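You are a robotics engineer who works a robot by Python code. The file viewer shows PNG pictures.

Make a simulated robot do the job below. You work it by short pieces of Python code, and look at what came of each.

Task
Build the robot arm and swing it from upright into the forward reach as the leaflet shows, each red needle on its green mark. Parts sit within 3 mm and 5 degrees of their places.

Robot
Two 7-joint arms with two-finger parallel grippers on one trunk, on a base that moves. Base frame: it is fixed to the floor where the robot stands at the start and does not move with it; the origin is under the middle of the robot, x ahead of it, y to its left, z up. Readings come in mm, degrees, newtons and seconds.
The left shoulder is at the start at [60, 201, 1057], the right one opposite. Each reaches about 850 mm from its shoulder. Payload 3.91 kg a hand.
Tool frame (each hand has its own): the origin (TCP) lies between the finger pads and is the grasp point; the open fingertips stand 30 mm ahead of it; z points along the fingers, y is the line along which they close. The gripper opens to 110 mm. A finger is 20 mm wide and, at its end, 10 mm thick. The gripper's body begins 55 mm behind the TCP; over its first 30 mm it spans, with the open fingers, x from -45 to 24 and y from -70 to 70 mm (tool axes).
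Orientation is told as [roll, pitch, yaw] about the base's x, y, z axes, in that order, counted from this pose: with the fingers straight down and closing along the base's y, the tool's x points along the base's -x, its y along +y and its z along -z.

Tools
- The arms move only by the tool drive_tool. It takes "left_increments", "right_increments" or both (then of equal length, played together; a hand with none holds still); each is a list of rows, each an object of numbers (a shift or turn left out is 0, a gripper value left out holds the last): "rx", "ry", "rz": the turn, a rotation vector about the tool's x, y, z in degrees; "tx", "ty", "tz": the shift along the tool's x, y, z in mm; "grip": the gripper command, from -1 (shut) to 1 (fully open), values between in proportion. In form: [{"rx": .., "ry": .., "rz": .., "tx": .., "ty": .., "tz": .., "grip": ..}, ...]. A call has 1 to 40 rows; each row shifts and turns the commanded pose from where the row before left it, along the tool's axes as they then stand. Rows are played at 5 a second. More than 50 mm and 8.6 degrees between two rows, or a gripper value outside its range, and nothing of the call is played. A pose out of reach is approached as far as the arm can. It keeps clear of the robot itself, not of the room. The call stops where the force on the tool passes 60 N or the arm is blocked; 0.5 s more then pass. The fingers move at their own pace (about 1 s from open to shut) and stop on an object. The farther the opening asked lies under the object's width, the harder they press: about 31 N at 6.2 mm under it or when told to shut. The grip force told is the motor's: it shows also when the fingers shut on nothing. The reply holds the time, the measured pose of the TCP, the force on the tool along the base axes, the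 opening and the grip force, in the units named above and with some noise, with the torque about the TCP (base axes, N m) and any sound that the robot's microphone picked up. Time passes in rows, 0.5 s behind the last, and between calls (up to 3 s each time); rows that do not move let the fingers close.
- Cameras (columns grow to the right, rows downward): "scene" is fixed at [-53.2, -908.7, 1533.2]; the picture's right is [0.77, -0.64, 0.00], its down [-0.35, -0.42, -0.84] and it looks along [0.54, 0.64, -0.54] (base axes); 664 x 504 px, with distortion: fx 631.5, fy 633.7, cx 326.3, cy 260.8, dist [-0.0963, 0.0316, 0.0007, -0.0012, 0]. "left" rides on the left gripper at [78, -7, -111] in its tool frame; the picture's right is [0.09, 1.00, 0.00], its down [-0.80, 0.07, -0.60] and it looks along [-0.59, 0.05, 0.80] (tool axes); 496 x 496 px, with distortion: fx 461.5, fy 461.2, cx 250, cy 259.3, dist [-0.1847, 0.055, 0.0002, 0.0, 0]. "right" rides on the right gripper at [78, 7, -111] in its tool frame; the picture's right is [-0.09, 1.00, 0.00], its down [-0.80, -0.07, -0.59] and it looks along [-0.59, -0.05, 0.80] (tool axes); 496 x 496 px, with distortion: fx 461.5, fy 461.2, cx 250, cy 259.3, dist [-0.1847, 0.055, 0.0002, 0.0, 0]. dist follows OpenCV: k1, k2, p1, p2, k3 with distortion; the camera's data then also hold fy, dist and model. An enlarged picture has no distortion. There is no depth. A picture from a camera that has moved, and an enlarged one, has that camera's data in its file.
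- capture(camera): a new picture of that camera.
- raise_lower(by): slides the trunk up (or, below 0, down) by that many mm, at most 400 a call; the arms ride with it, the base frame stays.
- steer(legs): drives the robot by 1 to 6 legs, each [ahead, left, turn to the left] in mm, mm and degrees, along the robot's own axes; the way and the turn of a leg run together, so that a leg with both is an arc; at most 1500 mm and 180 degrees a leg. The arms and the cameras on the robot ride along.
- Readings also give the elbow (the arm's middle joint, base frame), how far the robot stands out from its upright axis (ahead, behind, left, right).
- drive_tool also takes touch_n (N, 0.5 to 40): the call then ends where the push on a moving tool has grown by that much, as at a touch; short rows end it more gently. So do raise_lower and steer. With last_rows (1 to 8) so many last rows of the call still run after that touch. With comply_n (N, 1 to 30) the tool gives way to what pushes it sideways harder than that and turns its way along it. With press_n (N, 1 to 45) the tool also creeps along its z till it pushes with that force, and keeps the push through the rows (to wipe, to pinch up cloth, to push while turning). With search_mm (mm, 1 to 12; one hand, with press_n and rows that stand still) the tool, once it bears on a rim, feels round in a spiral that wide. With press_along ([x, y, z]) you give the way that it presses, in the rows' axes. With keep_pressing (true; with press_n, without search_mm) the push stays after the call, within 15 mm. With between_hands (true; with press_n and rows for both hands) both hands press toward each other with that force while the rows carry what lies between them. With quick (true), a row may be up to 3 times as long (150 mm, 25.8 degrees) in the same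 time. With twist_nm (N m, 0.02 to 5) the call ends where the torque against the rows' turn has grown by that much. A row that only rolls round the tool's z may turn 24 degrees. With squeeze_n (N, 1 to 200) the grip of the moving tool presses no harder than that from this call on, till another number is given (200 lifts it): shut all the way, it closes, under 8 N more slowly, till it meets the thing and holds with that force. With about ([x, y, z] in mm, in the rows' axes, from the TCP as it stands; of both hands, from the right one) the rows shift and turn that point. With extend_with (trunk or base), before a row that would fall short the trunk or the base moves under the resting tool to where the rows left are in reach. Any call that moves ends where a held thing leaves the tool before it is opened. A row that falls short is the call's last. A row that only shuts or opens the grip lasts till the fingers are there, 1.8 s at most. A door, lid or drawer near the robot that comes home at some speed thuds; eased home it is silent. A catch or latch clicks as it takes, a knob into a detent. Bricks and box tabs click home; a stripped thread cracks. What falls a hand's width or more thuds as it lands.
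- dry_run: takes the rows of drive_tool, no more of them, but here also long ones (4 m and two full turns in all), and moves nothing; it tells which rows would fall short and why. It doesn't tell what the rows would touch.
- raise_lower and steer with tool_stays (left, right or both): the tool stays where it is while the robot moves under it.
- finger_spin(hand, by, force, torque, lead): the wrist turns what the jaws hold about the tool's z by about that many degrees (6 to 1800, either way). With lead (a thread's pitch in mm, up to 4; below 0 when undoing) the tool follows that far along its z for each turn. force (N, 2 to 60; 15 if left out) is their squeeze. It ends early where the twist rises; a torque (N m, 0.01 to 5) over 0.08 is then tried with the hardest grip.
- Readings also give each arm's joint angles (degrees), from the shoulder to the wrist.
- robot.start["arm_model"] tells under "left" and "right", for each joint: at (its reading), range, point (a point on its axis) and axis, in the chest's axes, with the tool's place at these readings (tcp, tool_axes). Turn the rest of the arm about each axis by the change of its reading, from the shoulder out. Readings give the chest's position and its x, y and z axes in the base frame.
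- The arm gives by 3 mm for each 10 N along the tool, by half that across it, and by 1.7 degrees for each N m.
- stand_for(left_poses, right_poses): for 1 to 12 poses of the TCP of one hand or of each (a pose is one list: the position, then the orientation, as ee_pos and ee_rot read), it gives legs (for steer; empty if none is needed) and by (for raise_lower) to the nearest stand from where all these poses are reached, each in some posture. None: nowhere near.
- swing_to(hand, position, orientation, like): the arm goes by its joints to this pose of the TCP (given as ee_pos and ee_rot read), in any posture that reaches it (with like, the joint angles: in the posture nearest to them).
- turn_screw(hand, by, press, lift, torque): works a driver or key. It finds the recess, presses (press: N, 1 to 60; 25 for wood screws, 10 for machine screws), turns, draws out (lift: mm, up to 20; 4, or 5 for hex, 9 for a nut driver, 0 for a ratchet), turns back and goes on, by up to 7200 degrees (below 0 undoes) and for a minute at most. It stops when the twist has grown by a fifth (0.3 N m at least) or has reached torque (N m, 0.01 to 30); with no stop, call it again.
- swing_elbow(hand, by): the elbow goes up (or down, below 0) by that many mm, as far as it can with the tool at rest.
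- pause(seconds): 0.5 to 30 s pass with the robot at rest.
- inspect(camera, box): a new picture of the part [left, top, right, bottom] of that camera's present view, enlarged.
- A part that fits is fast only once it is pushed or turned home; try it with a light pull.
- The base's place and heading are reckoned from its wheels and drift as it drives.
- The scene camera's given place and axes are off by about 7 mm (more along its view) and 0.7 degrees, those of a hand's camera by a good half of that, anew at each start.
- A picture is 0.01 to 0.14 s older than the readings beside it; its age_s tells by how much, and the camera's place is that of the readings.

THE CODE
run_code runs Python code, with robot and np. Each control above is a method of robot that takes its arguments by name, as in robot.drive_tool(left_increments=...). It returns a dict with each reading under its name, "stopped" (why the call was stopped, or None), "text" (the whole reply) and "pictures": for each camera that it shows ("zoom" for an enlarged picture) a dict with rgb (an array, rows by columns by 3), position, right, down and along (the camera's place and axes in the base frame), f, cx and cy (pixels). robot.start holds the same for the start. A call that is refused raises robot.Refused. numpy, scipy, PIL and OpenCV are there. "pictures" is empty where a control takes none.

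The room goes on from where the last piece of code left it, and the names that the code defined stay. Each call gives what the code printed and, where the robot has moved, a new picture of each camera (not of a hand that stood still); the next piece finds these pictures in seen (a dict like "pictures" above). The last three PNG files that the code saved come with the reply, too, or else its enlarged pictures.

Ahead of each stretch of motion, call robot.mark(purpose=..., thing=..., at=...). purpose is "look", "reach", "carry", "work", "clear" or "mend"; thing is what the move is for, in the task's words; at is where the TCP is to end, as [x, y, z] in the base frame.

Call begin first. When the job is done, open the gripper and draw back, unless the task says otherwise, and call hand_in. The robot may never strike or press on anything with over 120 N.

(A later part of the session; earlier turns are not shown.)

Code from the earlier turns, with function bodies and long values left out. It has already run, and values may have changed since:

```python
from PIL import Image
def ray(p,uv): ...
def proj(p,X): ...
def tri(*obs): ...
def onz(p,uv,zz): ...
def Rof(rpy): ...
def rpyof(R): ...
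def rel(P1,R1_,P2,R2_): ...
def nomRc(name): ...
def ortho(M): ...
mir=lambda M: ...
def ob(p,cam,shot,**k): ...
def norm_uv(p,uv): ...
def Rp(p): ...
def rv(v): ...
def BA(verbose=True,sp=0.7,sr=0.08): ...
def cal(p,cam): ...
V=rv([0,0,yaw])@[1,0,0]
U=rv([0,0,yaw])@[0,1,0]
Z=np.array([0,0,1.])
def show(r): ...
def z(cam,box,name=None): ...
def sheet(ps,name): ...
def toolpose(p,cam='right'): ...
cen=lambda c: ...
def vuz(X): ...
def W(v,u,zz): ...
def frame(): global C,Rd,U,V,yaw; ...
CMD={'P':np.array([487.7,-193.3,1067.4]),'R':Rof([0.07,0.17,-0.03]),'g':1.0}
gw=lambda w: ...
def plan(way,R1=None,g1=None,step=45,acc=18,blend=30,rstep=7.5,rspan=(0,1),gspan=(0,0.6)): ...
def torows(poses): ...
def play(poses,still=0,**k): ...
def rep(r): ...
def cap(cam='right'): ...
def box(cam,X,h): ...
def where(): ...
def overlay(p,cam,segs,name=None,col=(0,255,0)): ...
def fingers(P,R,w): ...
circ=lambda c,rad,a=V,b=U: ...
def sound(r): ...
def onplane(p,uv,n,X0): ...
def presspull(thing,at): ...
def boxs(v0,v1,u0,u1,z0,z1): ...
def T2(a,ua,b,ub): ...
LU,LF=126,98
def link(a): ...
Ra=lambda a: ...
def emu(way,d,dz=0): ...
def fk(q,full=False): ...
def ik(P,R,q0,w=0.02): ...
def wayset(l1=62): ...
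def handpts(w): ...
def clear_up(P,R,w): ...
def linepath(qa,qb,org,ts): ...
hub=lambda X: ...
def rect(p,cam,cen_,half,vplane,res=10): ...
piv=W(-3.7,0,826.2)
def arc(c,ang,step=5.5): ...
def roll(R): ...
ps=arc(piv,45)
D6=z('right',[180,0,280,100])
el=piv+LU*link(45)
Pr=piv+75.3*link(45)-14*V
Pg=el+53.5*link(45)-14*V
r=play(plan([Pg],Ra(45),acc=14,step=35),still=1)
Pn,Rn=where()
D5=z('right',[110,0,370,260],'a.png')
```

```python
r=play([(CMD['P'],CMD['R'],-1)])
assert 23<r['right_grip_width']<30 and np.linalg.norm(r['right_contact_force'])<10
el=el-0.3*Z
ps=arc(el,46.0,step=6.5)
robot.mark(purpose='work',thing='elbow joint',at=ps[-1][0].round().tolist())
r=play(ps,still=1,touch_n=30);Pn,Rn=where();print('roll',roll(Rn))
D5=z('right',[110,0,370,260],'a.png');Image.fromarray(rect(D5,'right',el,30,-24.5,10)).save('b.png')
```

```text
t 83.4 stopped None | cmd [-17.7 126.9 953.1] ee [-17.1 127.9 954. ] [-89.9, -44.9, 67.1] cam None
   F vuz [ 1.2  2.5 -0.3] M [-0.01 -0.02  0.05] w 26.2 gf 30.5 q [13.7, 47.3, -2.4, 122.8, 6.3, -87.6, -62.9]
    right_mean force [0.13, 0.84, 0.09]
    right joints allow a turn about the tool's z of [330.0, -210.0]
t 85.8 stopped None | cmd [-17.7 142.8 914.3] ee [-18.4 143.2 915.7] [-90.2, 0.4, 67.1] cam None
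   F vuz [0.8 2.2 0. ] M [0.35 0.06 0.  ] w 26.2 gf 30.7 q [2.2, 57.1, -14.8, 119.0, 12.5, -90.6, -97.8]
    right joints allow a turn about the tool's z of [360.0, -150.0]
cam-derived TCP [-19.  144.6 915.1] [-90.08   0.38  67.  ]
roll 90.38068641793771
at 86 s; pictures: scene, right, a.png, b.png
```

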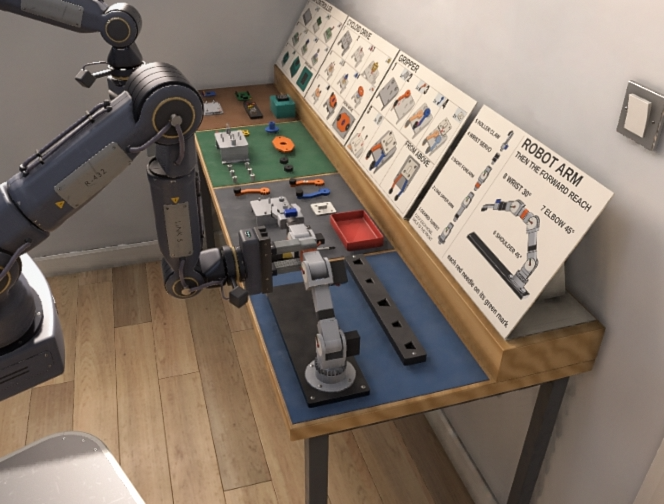

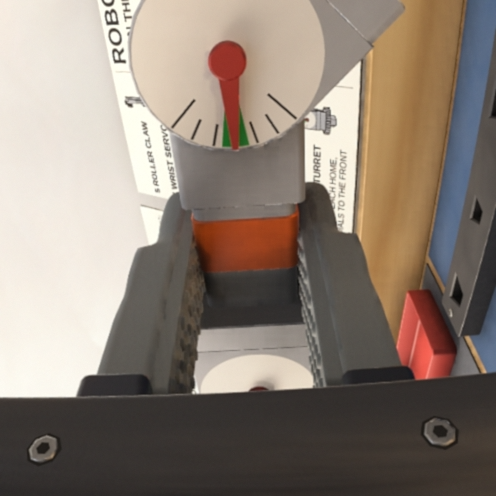

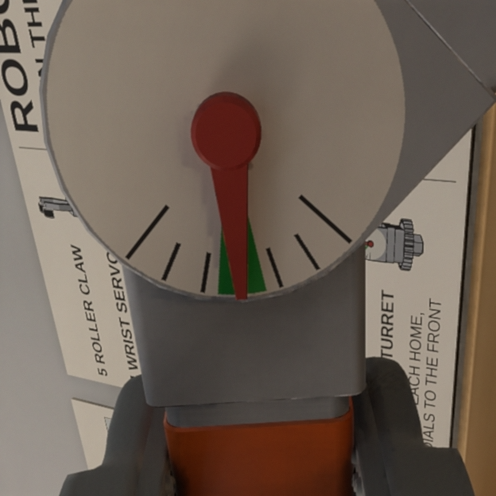

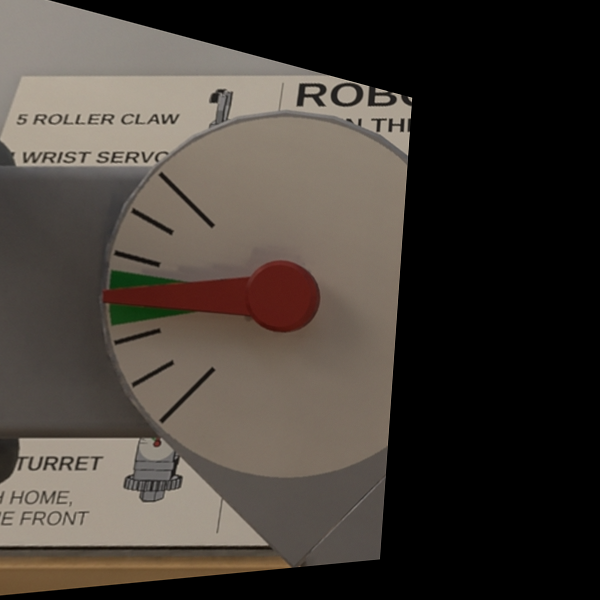

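```python
wr=el+LF*link(90)+0.3*U
Pg=wr+29*link(90)-14*V
robot.mark(purpose='clear',thing='elbow joint',at=CMD['P'].round().tolist())
r=play([(CMD['P'],CMD['R'],gw(62))])
robot.mark(purpose='reach',thing='wrist joint',at=Pg.round().tolist())
assert r['right_grip_width']>57
ps=plan([Pg],Ra(90),acc=14,step=35)
r=play(ps,still=1);Pn,Rn=where();print('roll',roll(Rn))
D5=z('right',[110,40,370,300],'a.png');Image.fromarray(rect(D5,'right',wr,30,-24.5,10)).save('b.png')
pa=arc(wr,30.6);print(robot.dry_run(right_increments=torows(pa+[(pa[-1][0]-100*V,pa[-1][1],0)]))['text'])
```

```text
t 86.7 stopped None | cmd [-17.7 142.8 914.3] ee [-18.4 142.6 916.8] [-89.9, 0.9, 67.0] cam None
   F vuz [-0.8 -0.8 -1.2] M [-0.04 -0.01  0.01] w 61.9 gf 0.1 q [2.0, 56.8, -15.1, 119.1, 12.5, -90.2, -98.2]
    right_mean force [0.5, 0.67, -1.41]
    right joints allow a turn about the tool's z of [360.0, -150.0]
t 88.0 stopped None | cmd [-17.7 216.4 915. ] ee [-17.6 216.3 917.6] [-90.0, 0.3, 67.1] cam None
   F vuz [ 0.1 -0.4  0.5] M [ 0.04 -0.04  0.03] w 61.9 gf 0.0 q [-4.4, 60.5, -8.4, 113.7, 22.4, -89.4, -104.2]
    right joints allow a turn about the tool's z of [360.0, -150.0]
cam-derived TCP [-17.6 216.2 915.8] [-89.98   0.11  67.12]
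roll 90.11249788802678
every row is in reach
at 88 s; pictures: scene, right, a.png, b.png
```

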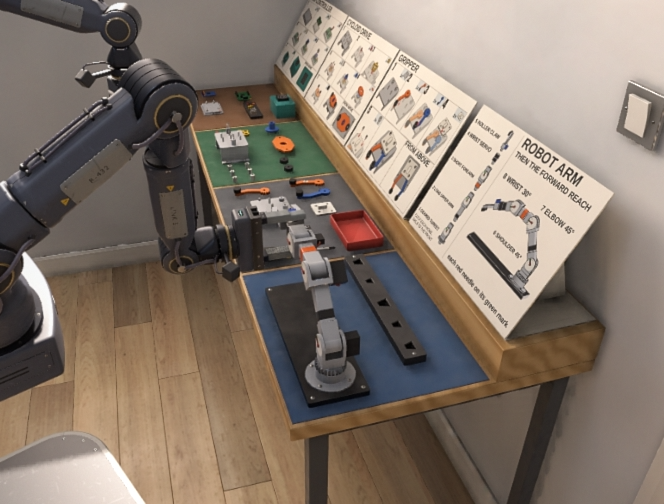

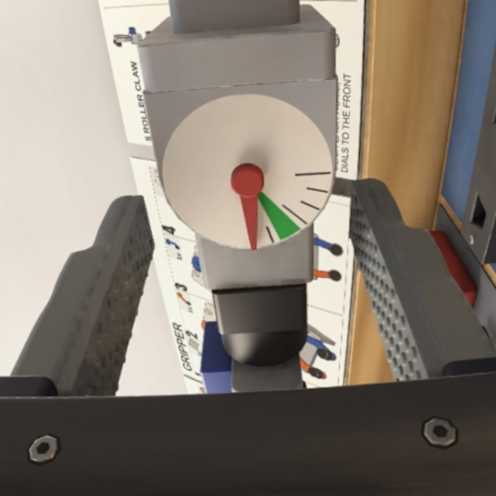

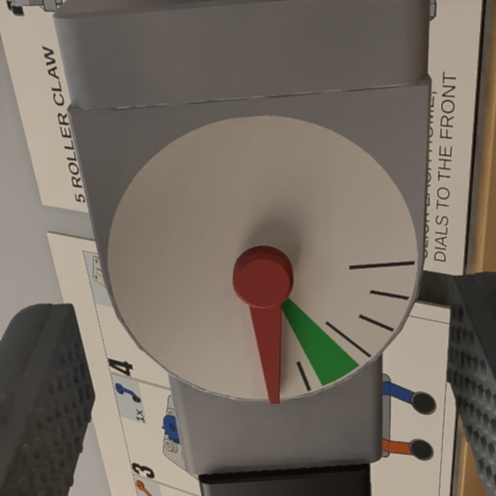

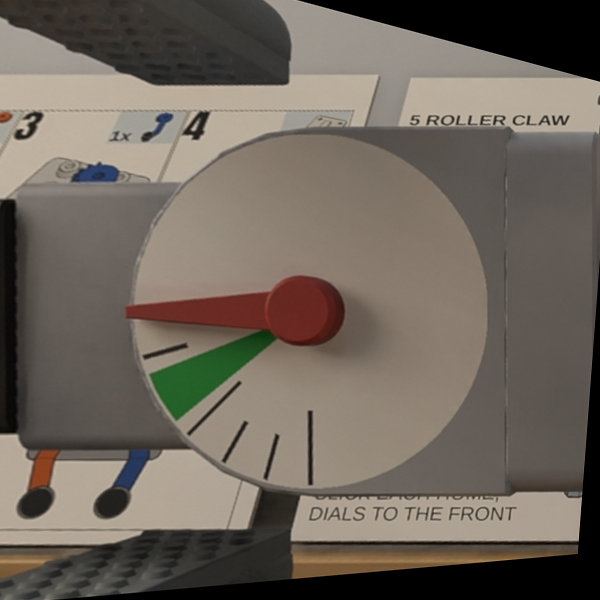

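```python
dd=-0.8*U-1.9*Z;wr=wr+dd;P1=CMD['P']+dd
r=play([(P1,CMD['R'],gw(44)),(P1,CMD['R'],-1)])
assert 26<r['right_grip_width']<32 and np.linalg.norm(r['right_contact_force'])<10
ps=arc(wr,30.6,step=6.5)
robot.mark(purpose='work',thing='wrist joint',at=ps[-1][0].round().tolist())
r=play(ps,still=1,touch_n=30);Pn,Rn=where();print('roll',roll(Rn))
D5=z('right',[110,40,370,300],'a.png');Image.fromarray(rect(D5,'right',wr,30,-24.5,10)).save('b.png')
```

```text
t 89.3 stopped None | cmd [-17.7 215.6 913.1] ee [-18.4 215.9 914.7] [-89.9, 0.2, 67.2] cam None
   F vuz [0.5 1.6 0.5] M [-0.04 -0.03  0.05] w 29.7 gf 31.2 q [-4.2, 60.7, -8.5, 113.8, 22.2, -89.4, -104.0]
    right joints allow a turn about the tool's z of [360.0, -150.0]
t 91.2 stopped None | cmd [-17.7 211.6 898.3] ee [-18.7 211.8 899.6] [-89.7, 30.7, 67.3] cam None
   F vuz [ 1.8  1.3 -0.3] M [ 0.01  0.09 -0.09] w 29.7 gf 30.5 q [-11.4, 64.9, -18.4, 112.9, 25.8, -87.4, -125.7]
    right joints allow a turn about the tool's z of [360.0, -110.0]
cam-derived TCP [-18.4 212.5 898.6] [-89.89  30.69  67.26]
roll 120.68580502619515
at 91 s; pictures: scene, right, a.png, b.png
```

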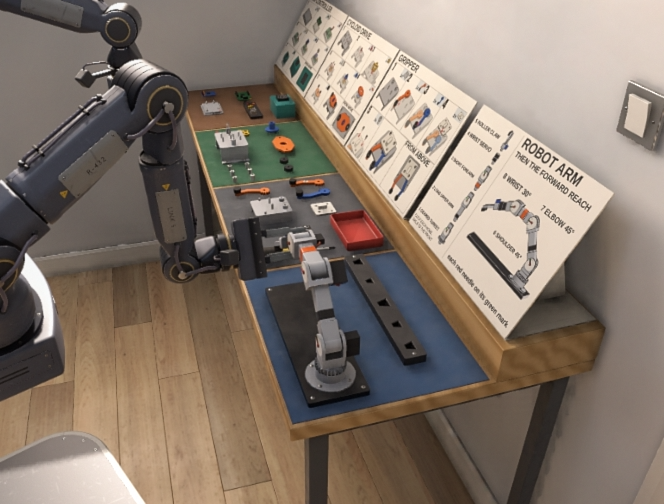

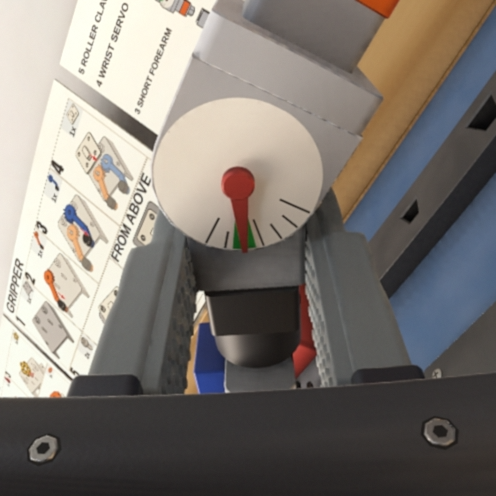

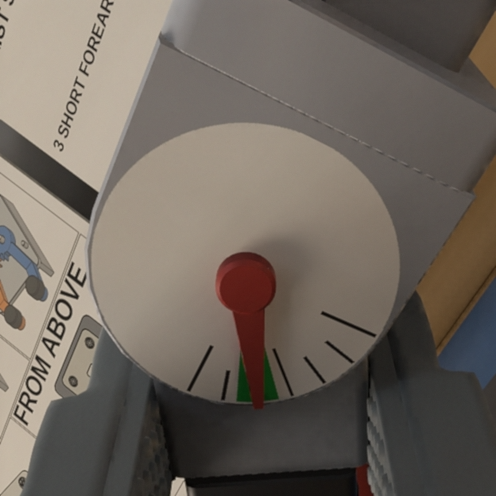

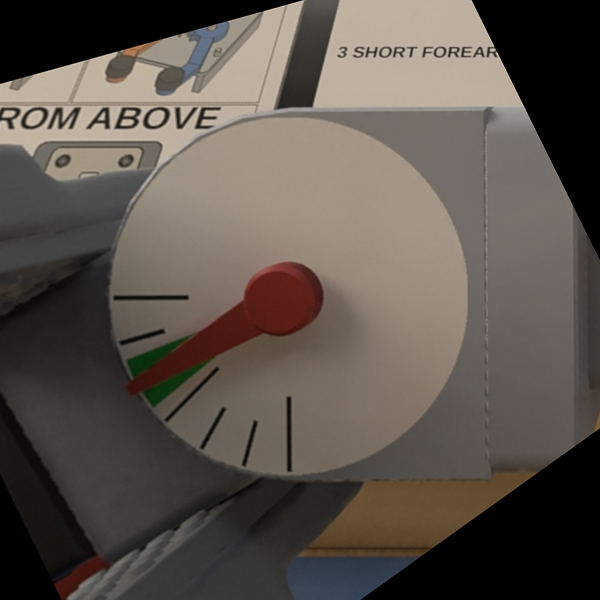

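```python
Ka=z('scene',[265,225,395,385])
Pe=CMD['P']-100*V
robot.mark(purpose='clear',thing='robot arm',at=Pe.round().tolist())
P1,R1_=CMD['P'],CMD['R'];CMD['g']=gw(70)
ps=[(P1,R1_,gw(70))]+plan([Pe],g1=1.0,acc=14,step=35,gspan=(0,0.5))
r=play(ps,still=2);Pn,Rn=where()
D5=z('right',[100,0,400,300]);Kb=z('scene',[265,225,395,385])
sheet([Ka,Kb],'a.png');Image.fromarray(rect(D5,'right',wr,30,-24.5,10)).save('b.png')
D7=z('right',[50,0,450,400]);Image.fromarray(rect(D7,'right',wr+60*link(120),90,-17,4)).save('c.png')
```

```text
t 93.8 stopped None | cmd [-117.7  211.6  898.3] ee [-119.   209.9  900.1] [-90.1, 30.7, 67.1] cam None
   F vuz [ 0.3 -0.4  0.1] M [ 0.03 -0.05  0.01] w 109.5 gf 0.1 q [-14.8, 68.2, -12.0, 128.0, 33.8, -105.0, -121.1]
    right_mean force [-0.77, 0.27, 0.2]
    right joints allow a turn about the tool's z of [320.0, -100.0]
cam-derived TCP [-119.6  209.7  898.4] [-90.02  30.61  67.09]
at 94 s; pictures: scene, right, a.png, b.png, c.png
```

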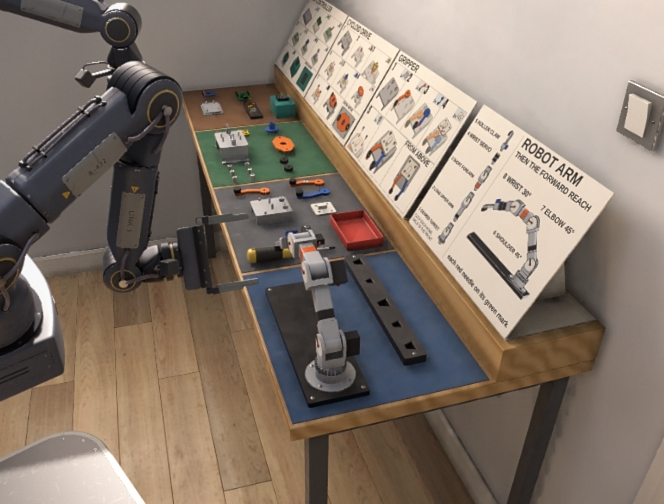

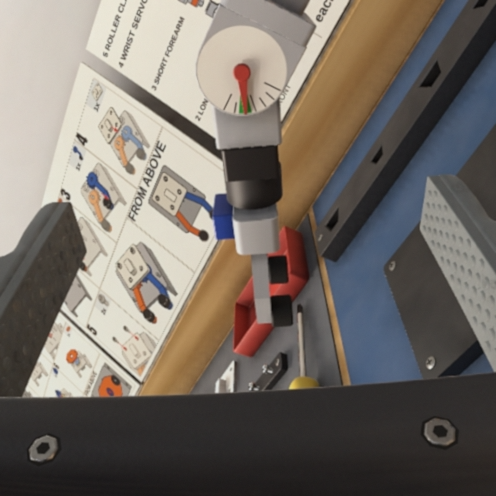

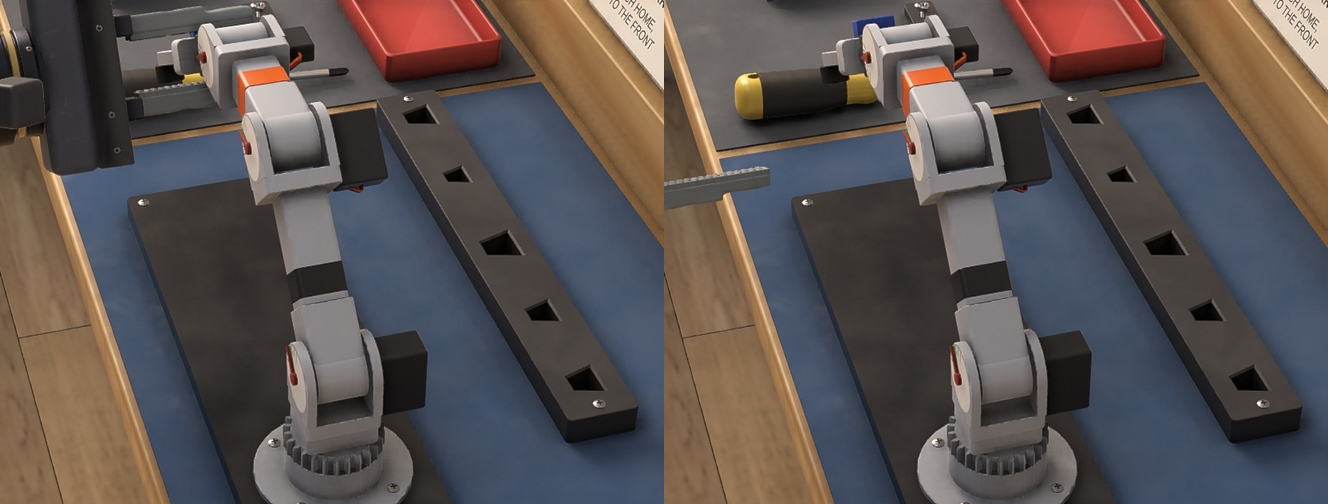

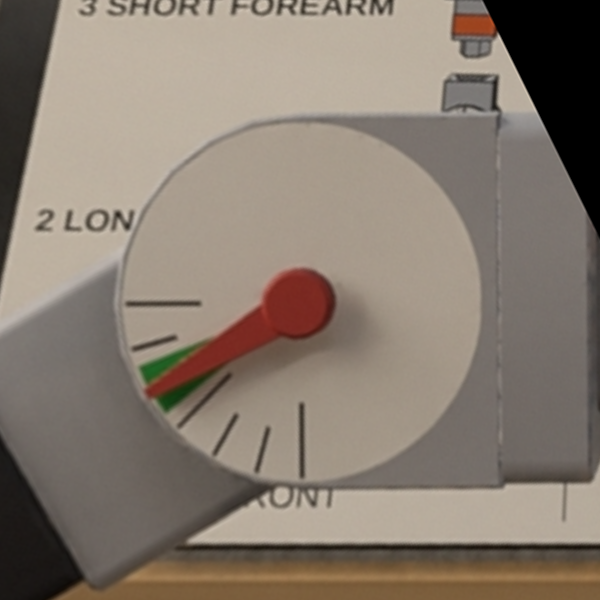

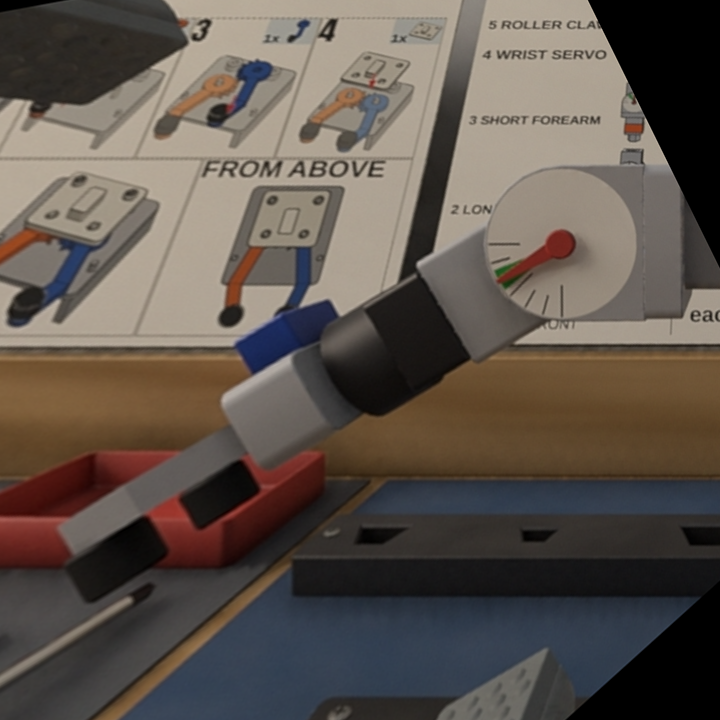

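```python
Da=z('right',[170,10,330,340])
r=robot.pause(seconds=2);print(r.get('heard'))
Db=z('right',[170,10,330,340]);sheet([Da,Db],'a.png')
def red(p):
    im=p['rgb'].astype(int);m=(im[...,0]>1.9*im[...,1])&(im[...,0]>70);m[200:]=0;m[:50]=0;m[:,:200]=0;m[:,290:]=0
    return np.argwhere(m).mean(0),m.sum()
print(red(Da),red(Db))
Kc=z('scene',[275,225,385,375])
p_=W(0,0,826);e_=p_+LU*link(45);w_=e_+LF*link(90)
overlay(Kc,'scene',[[c-23.3*V,c-23.3*V+18*link(a)] for c,a in[(p_,45),(e_,90),(w_,120)]],'b.png');
```

```text
None
(array([118.37 , 237.041]), np.int64(943)) (array([118.684, 236.872]), np.int64(946))
at 96 s; pictures: scene, a.png, b.png
```

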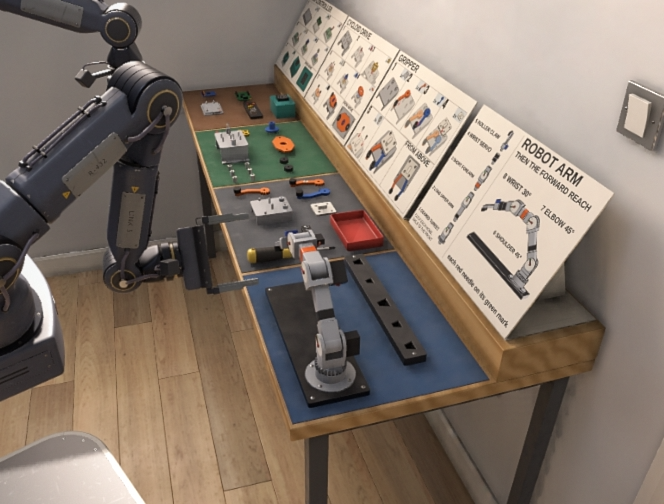

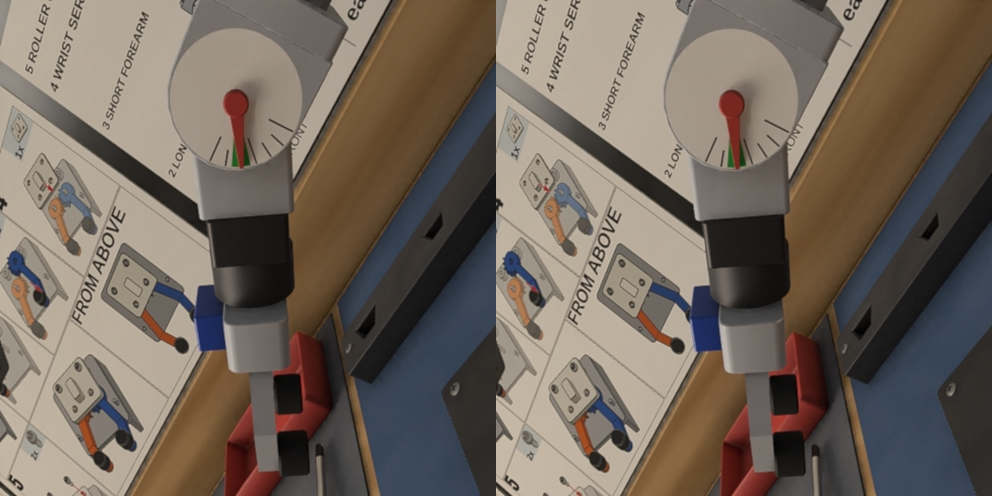

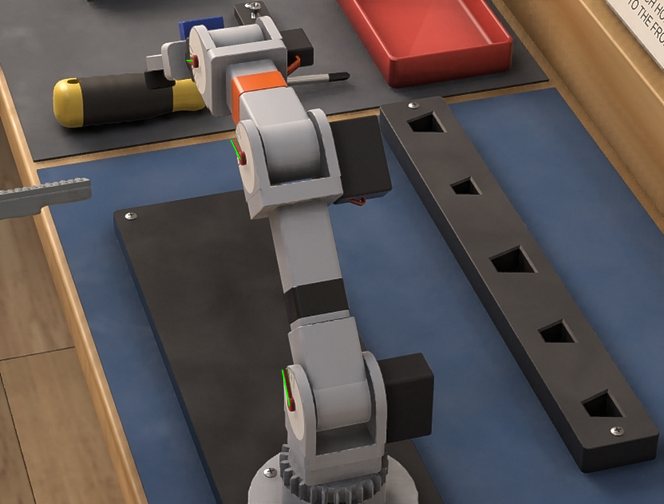

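Request:
hand_in()

```text
Handed in.
```

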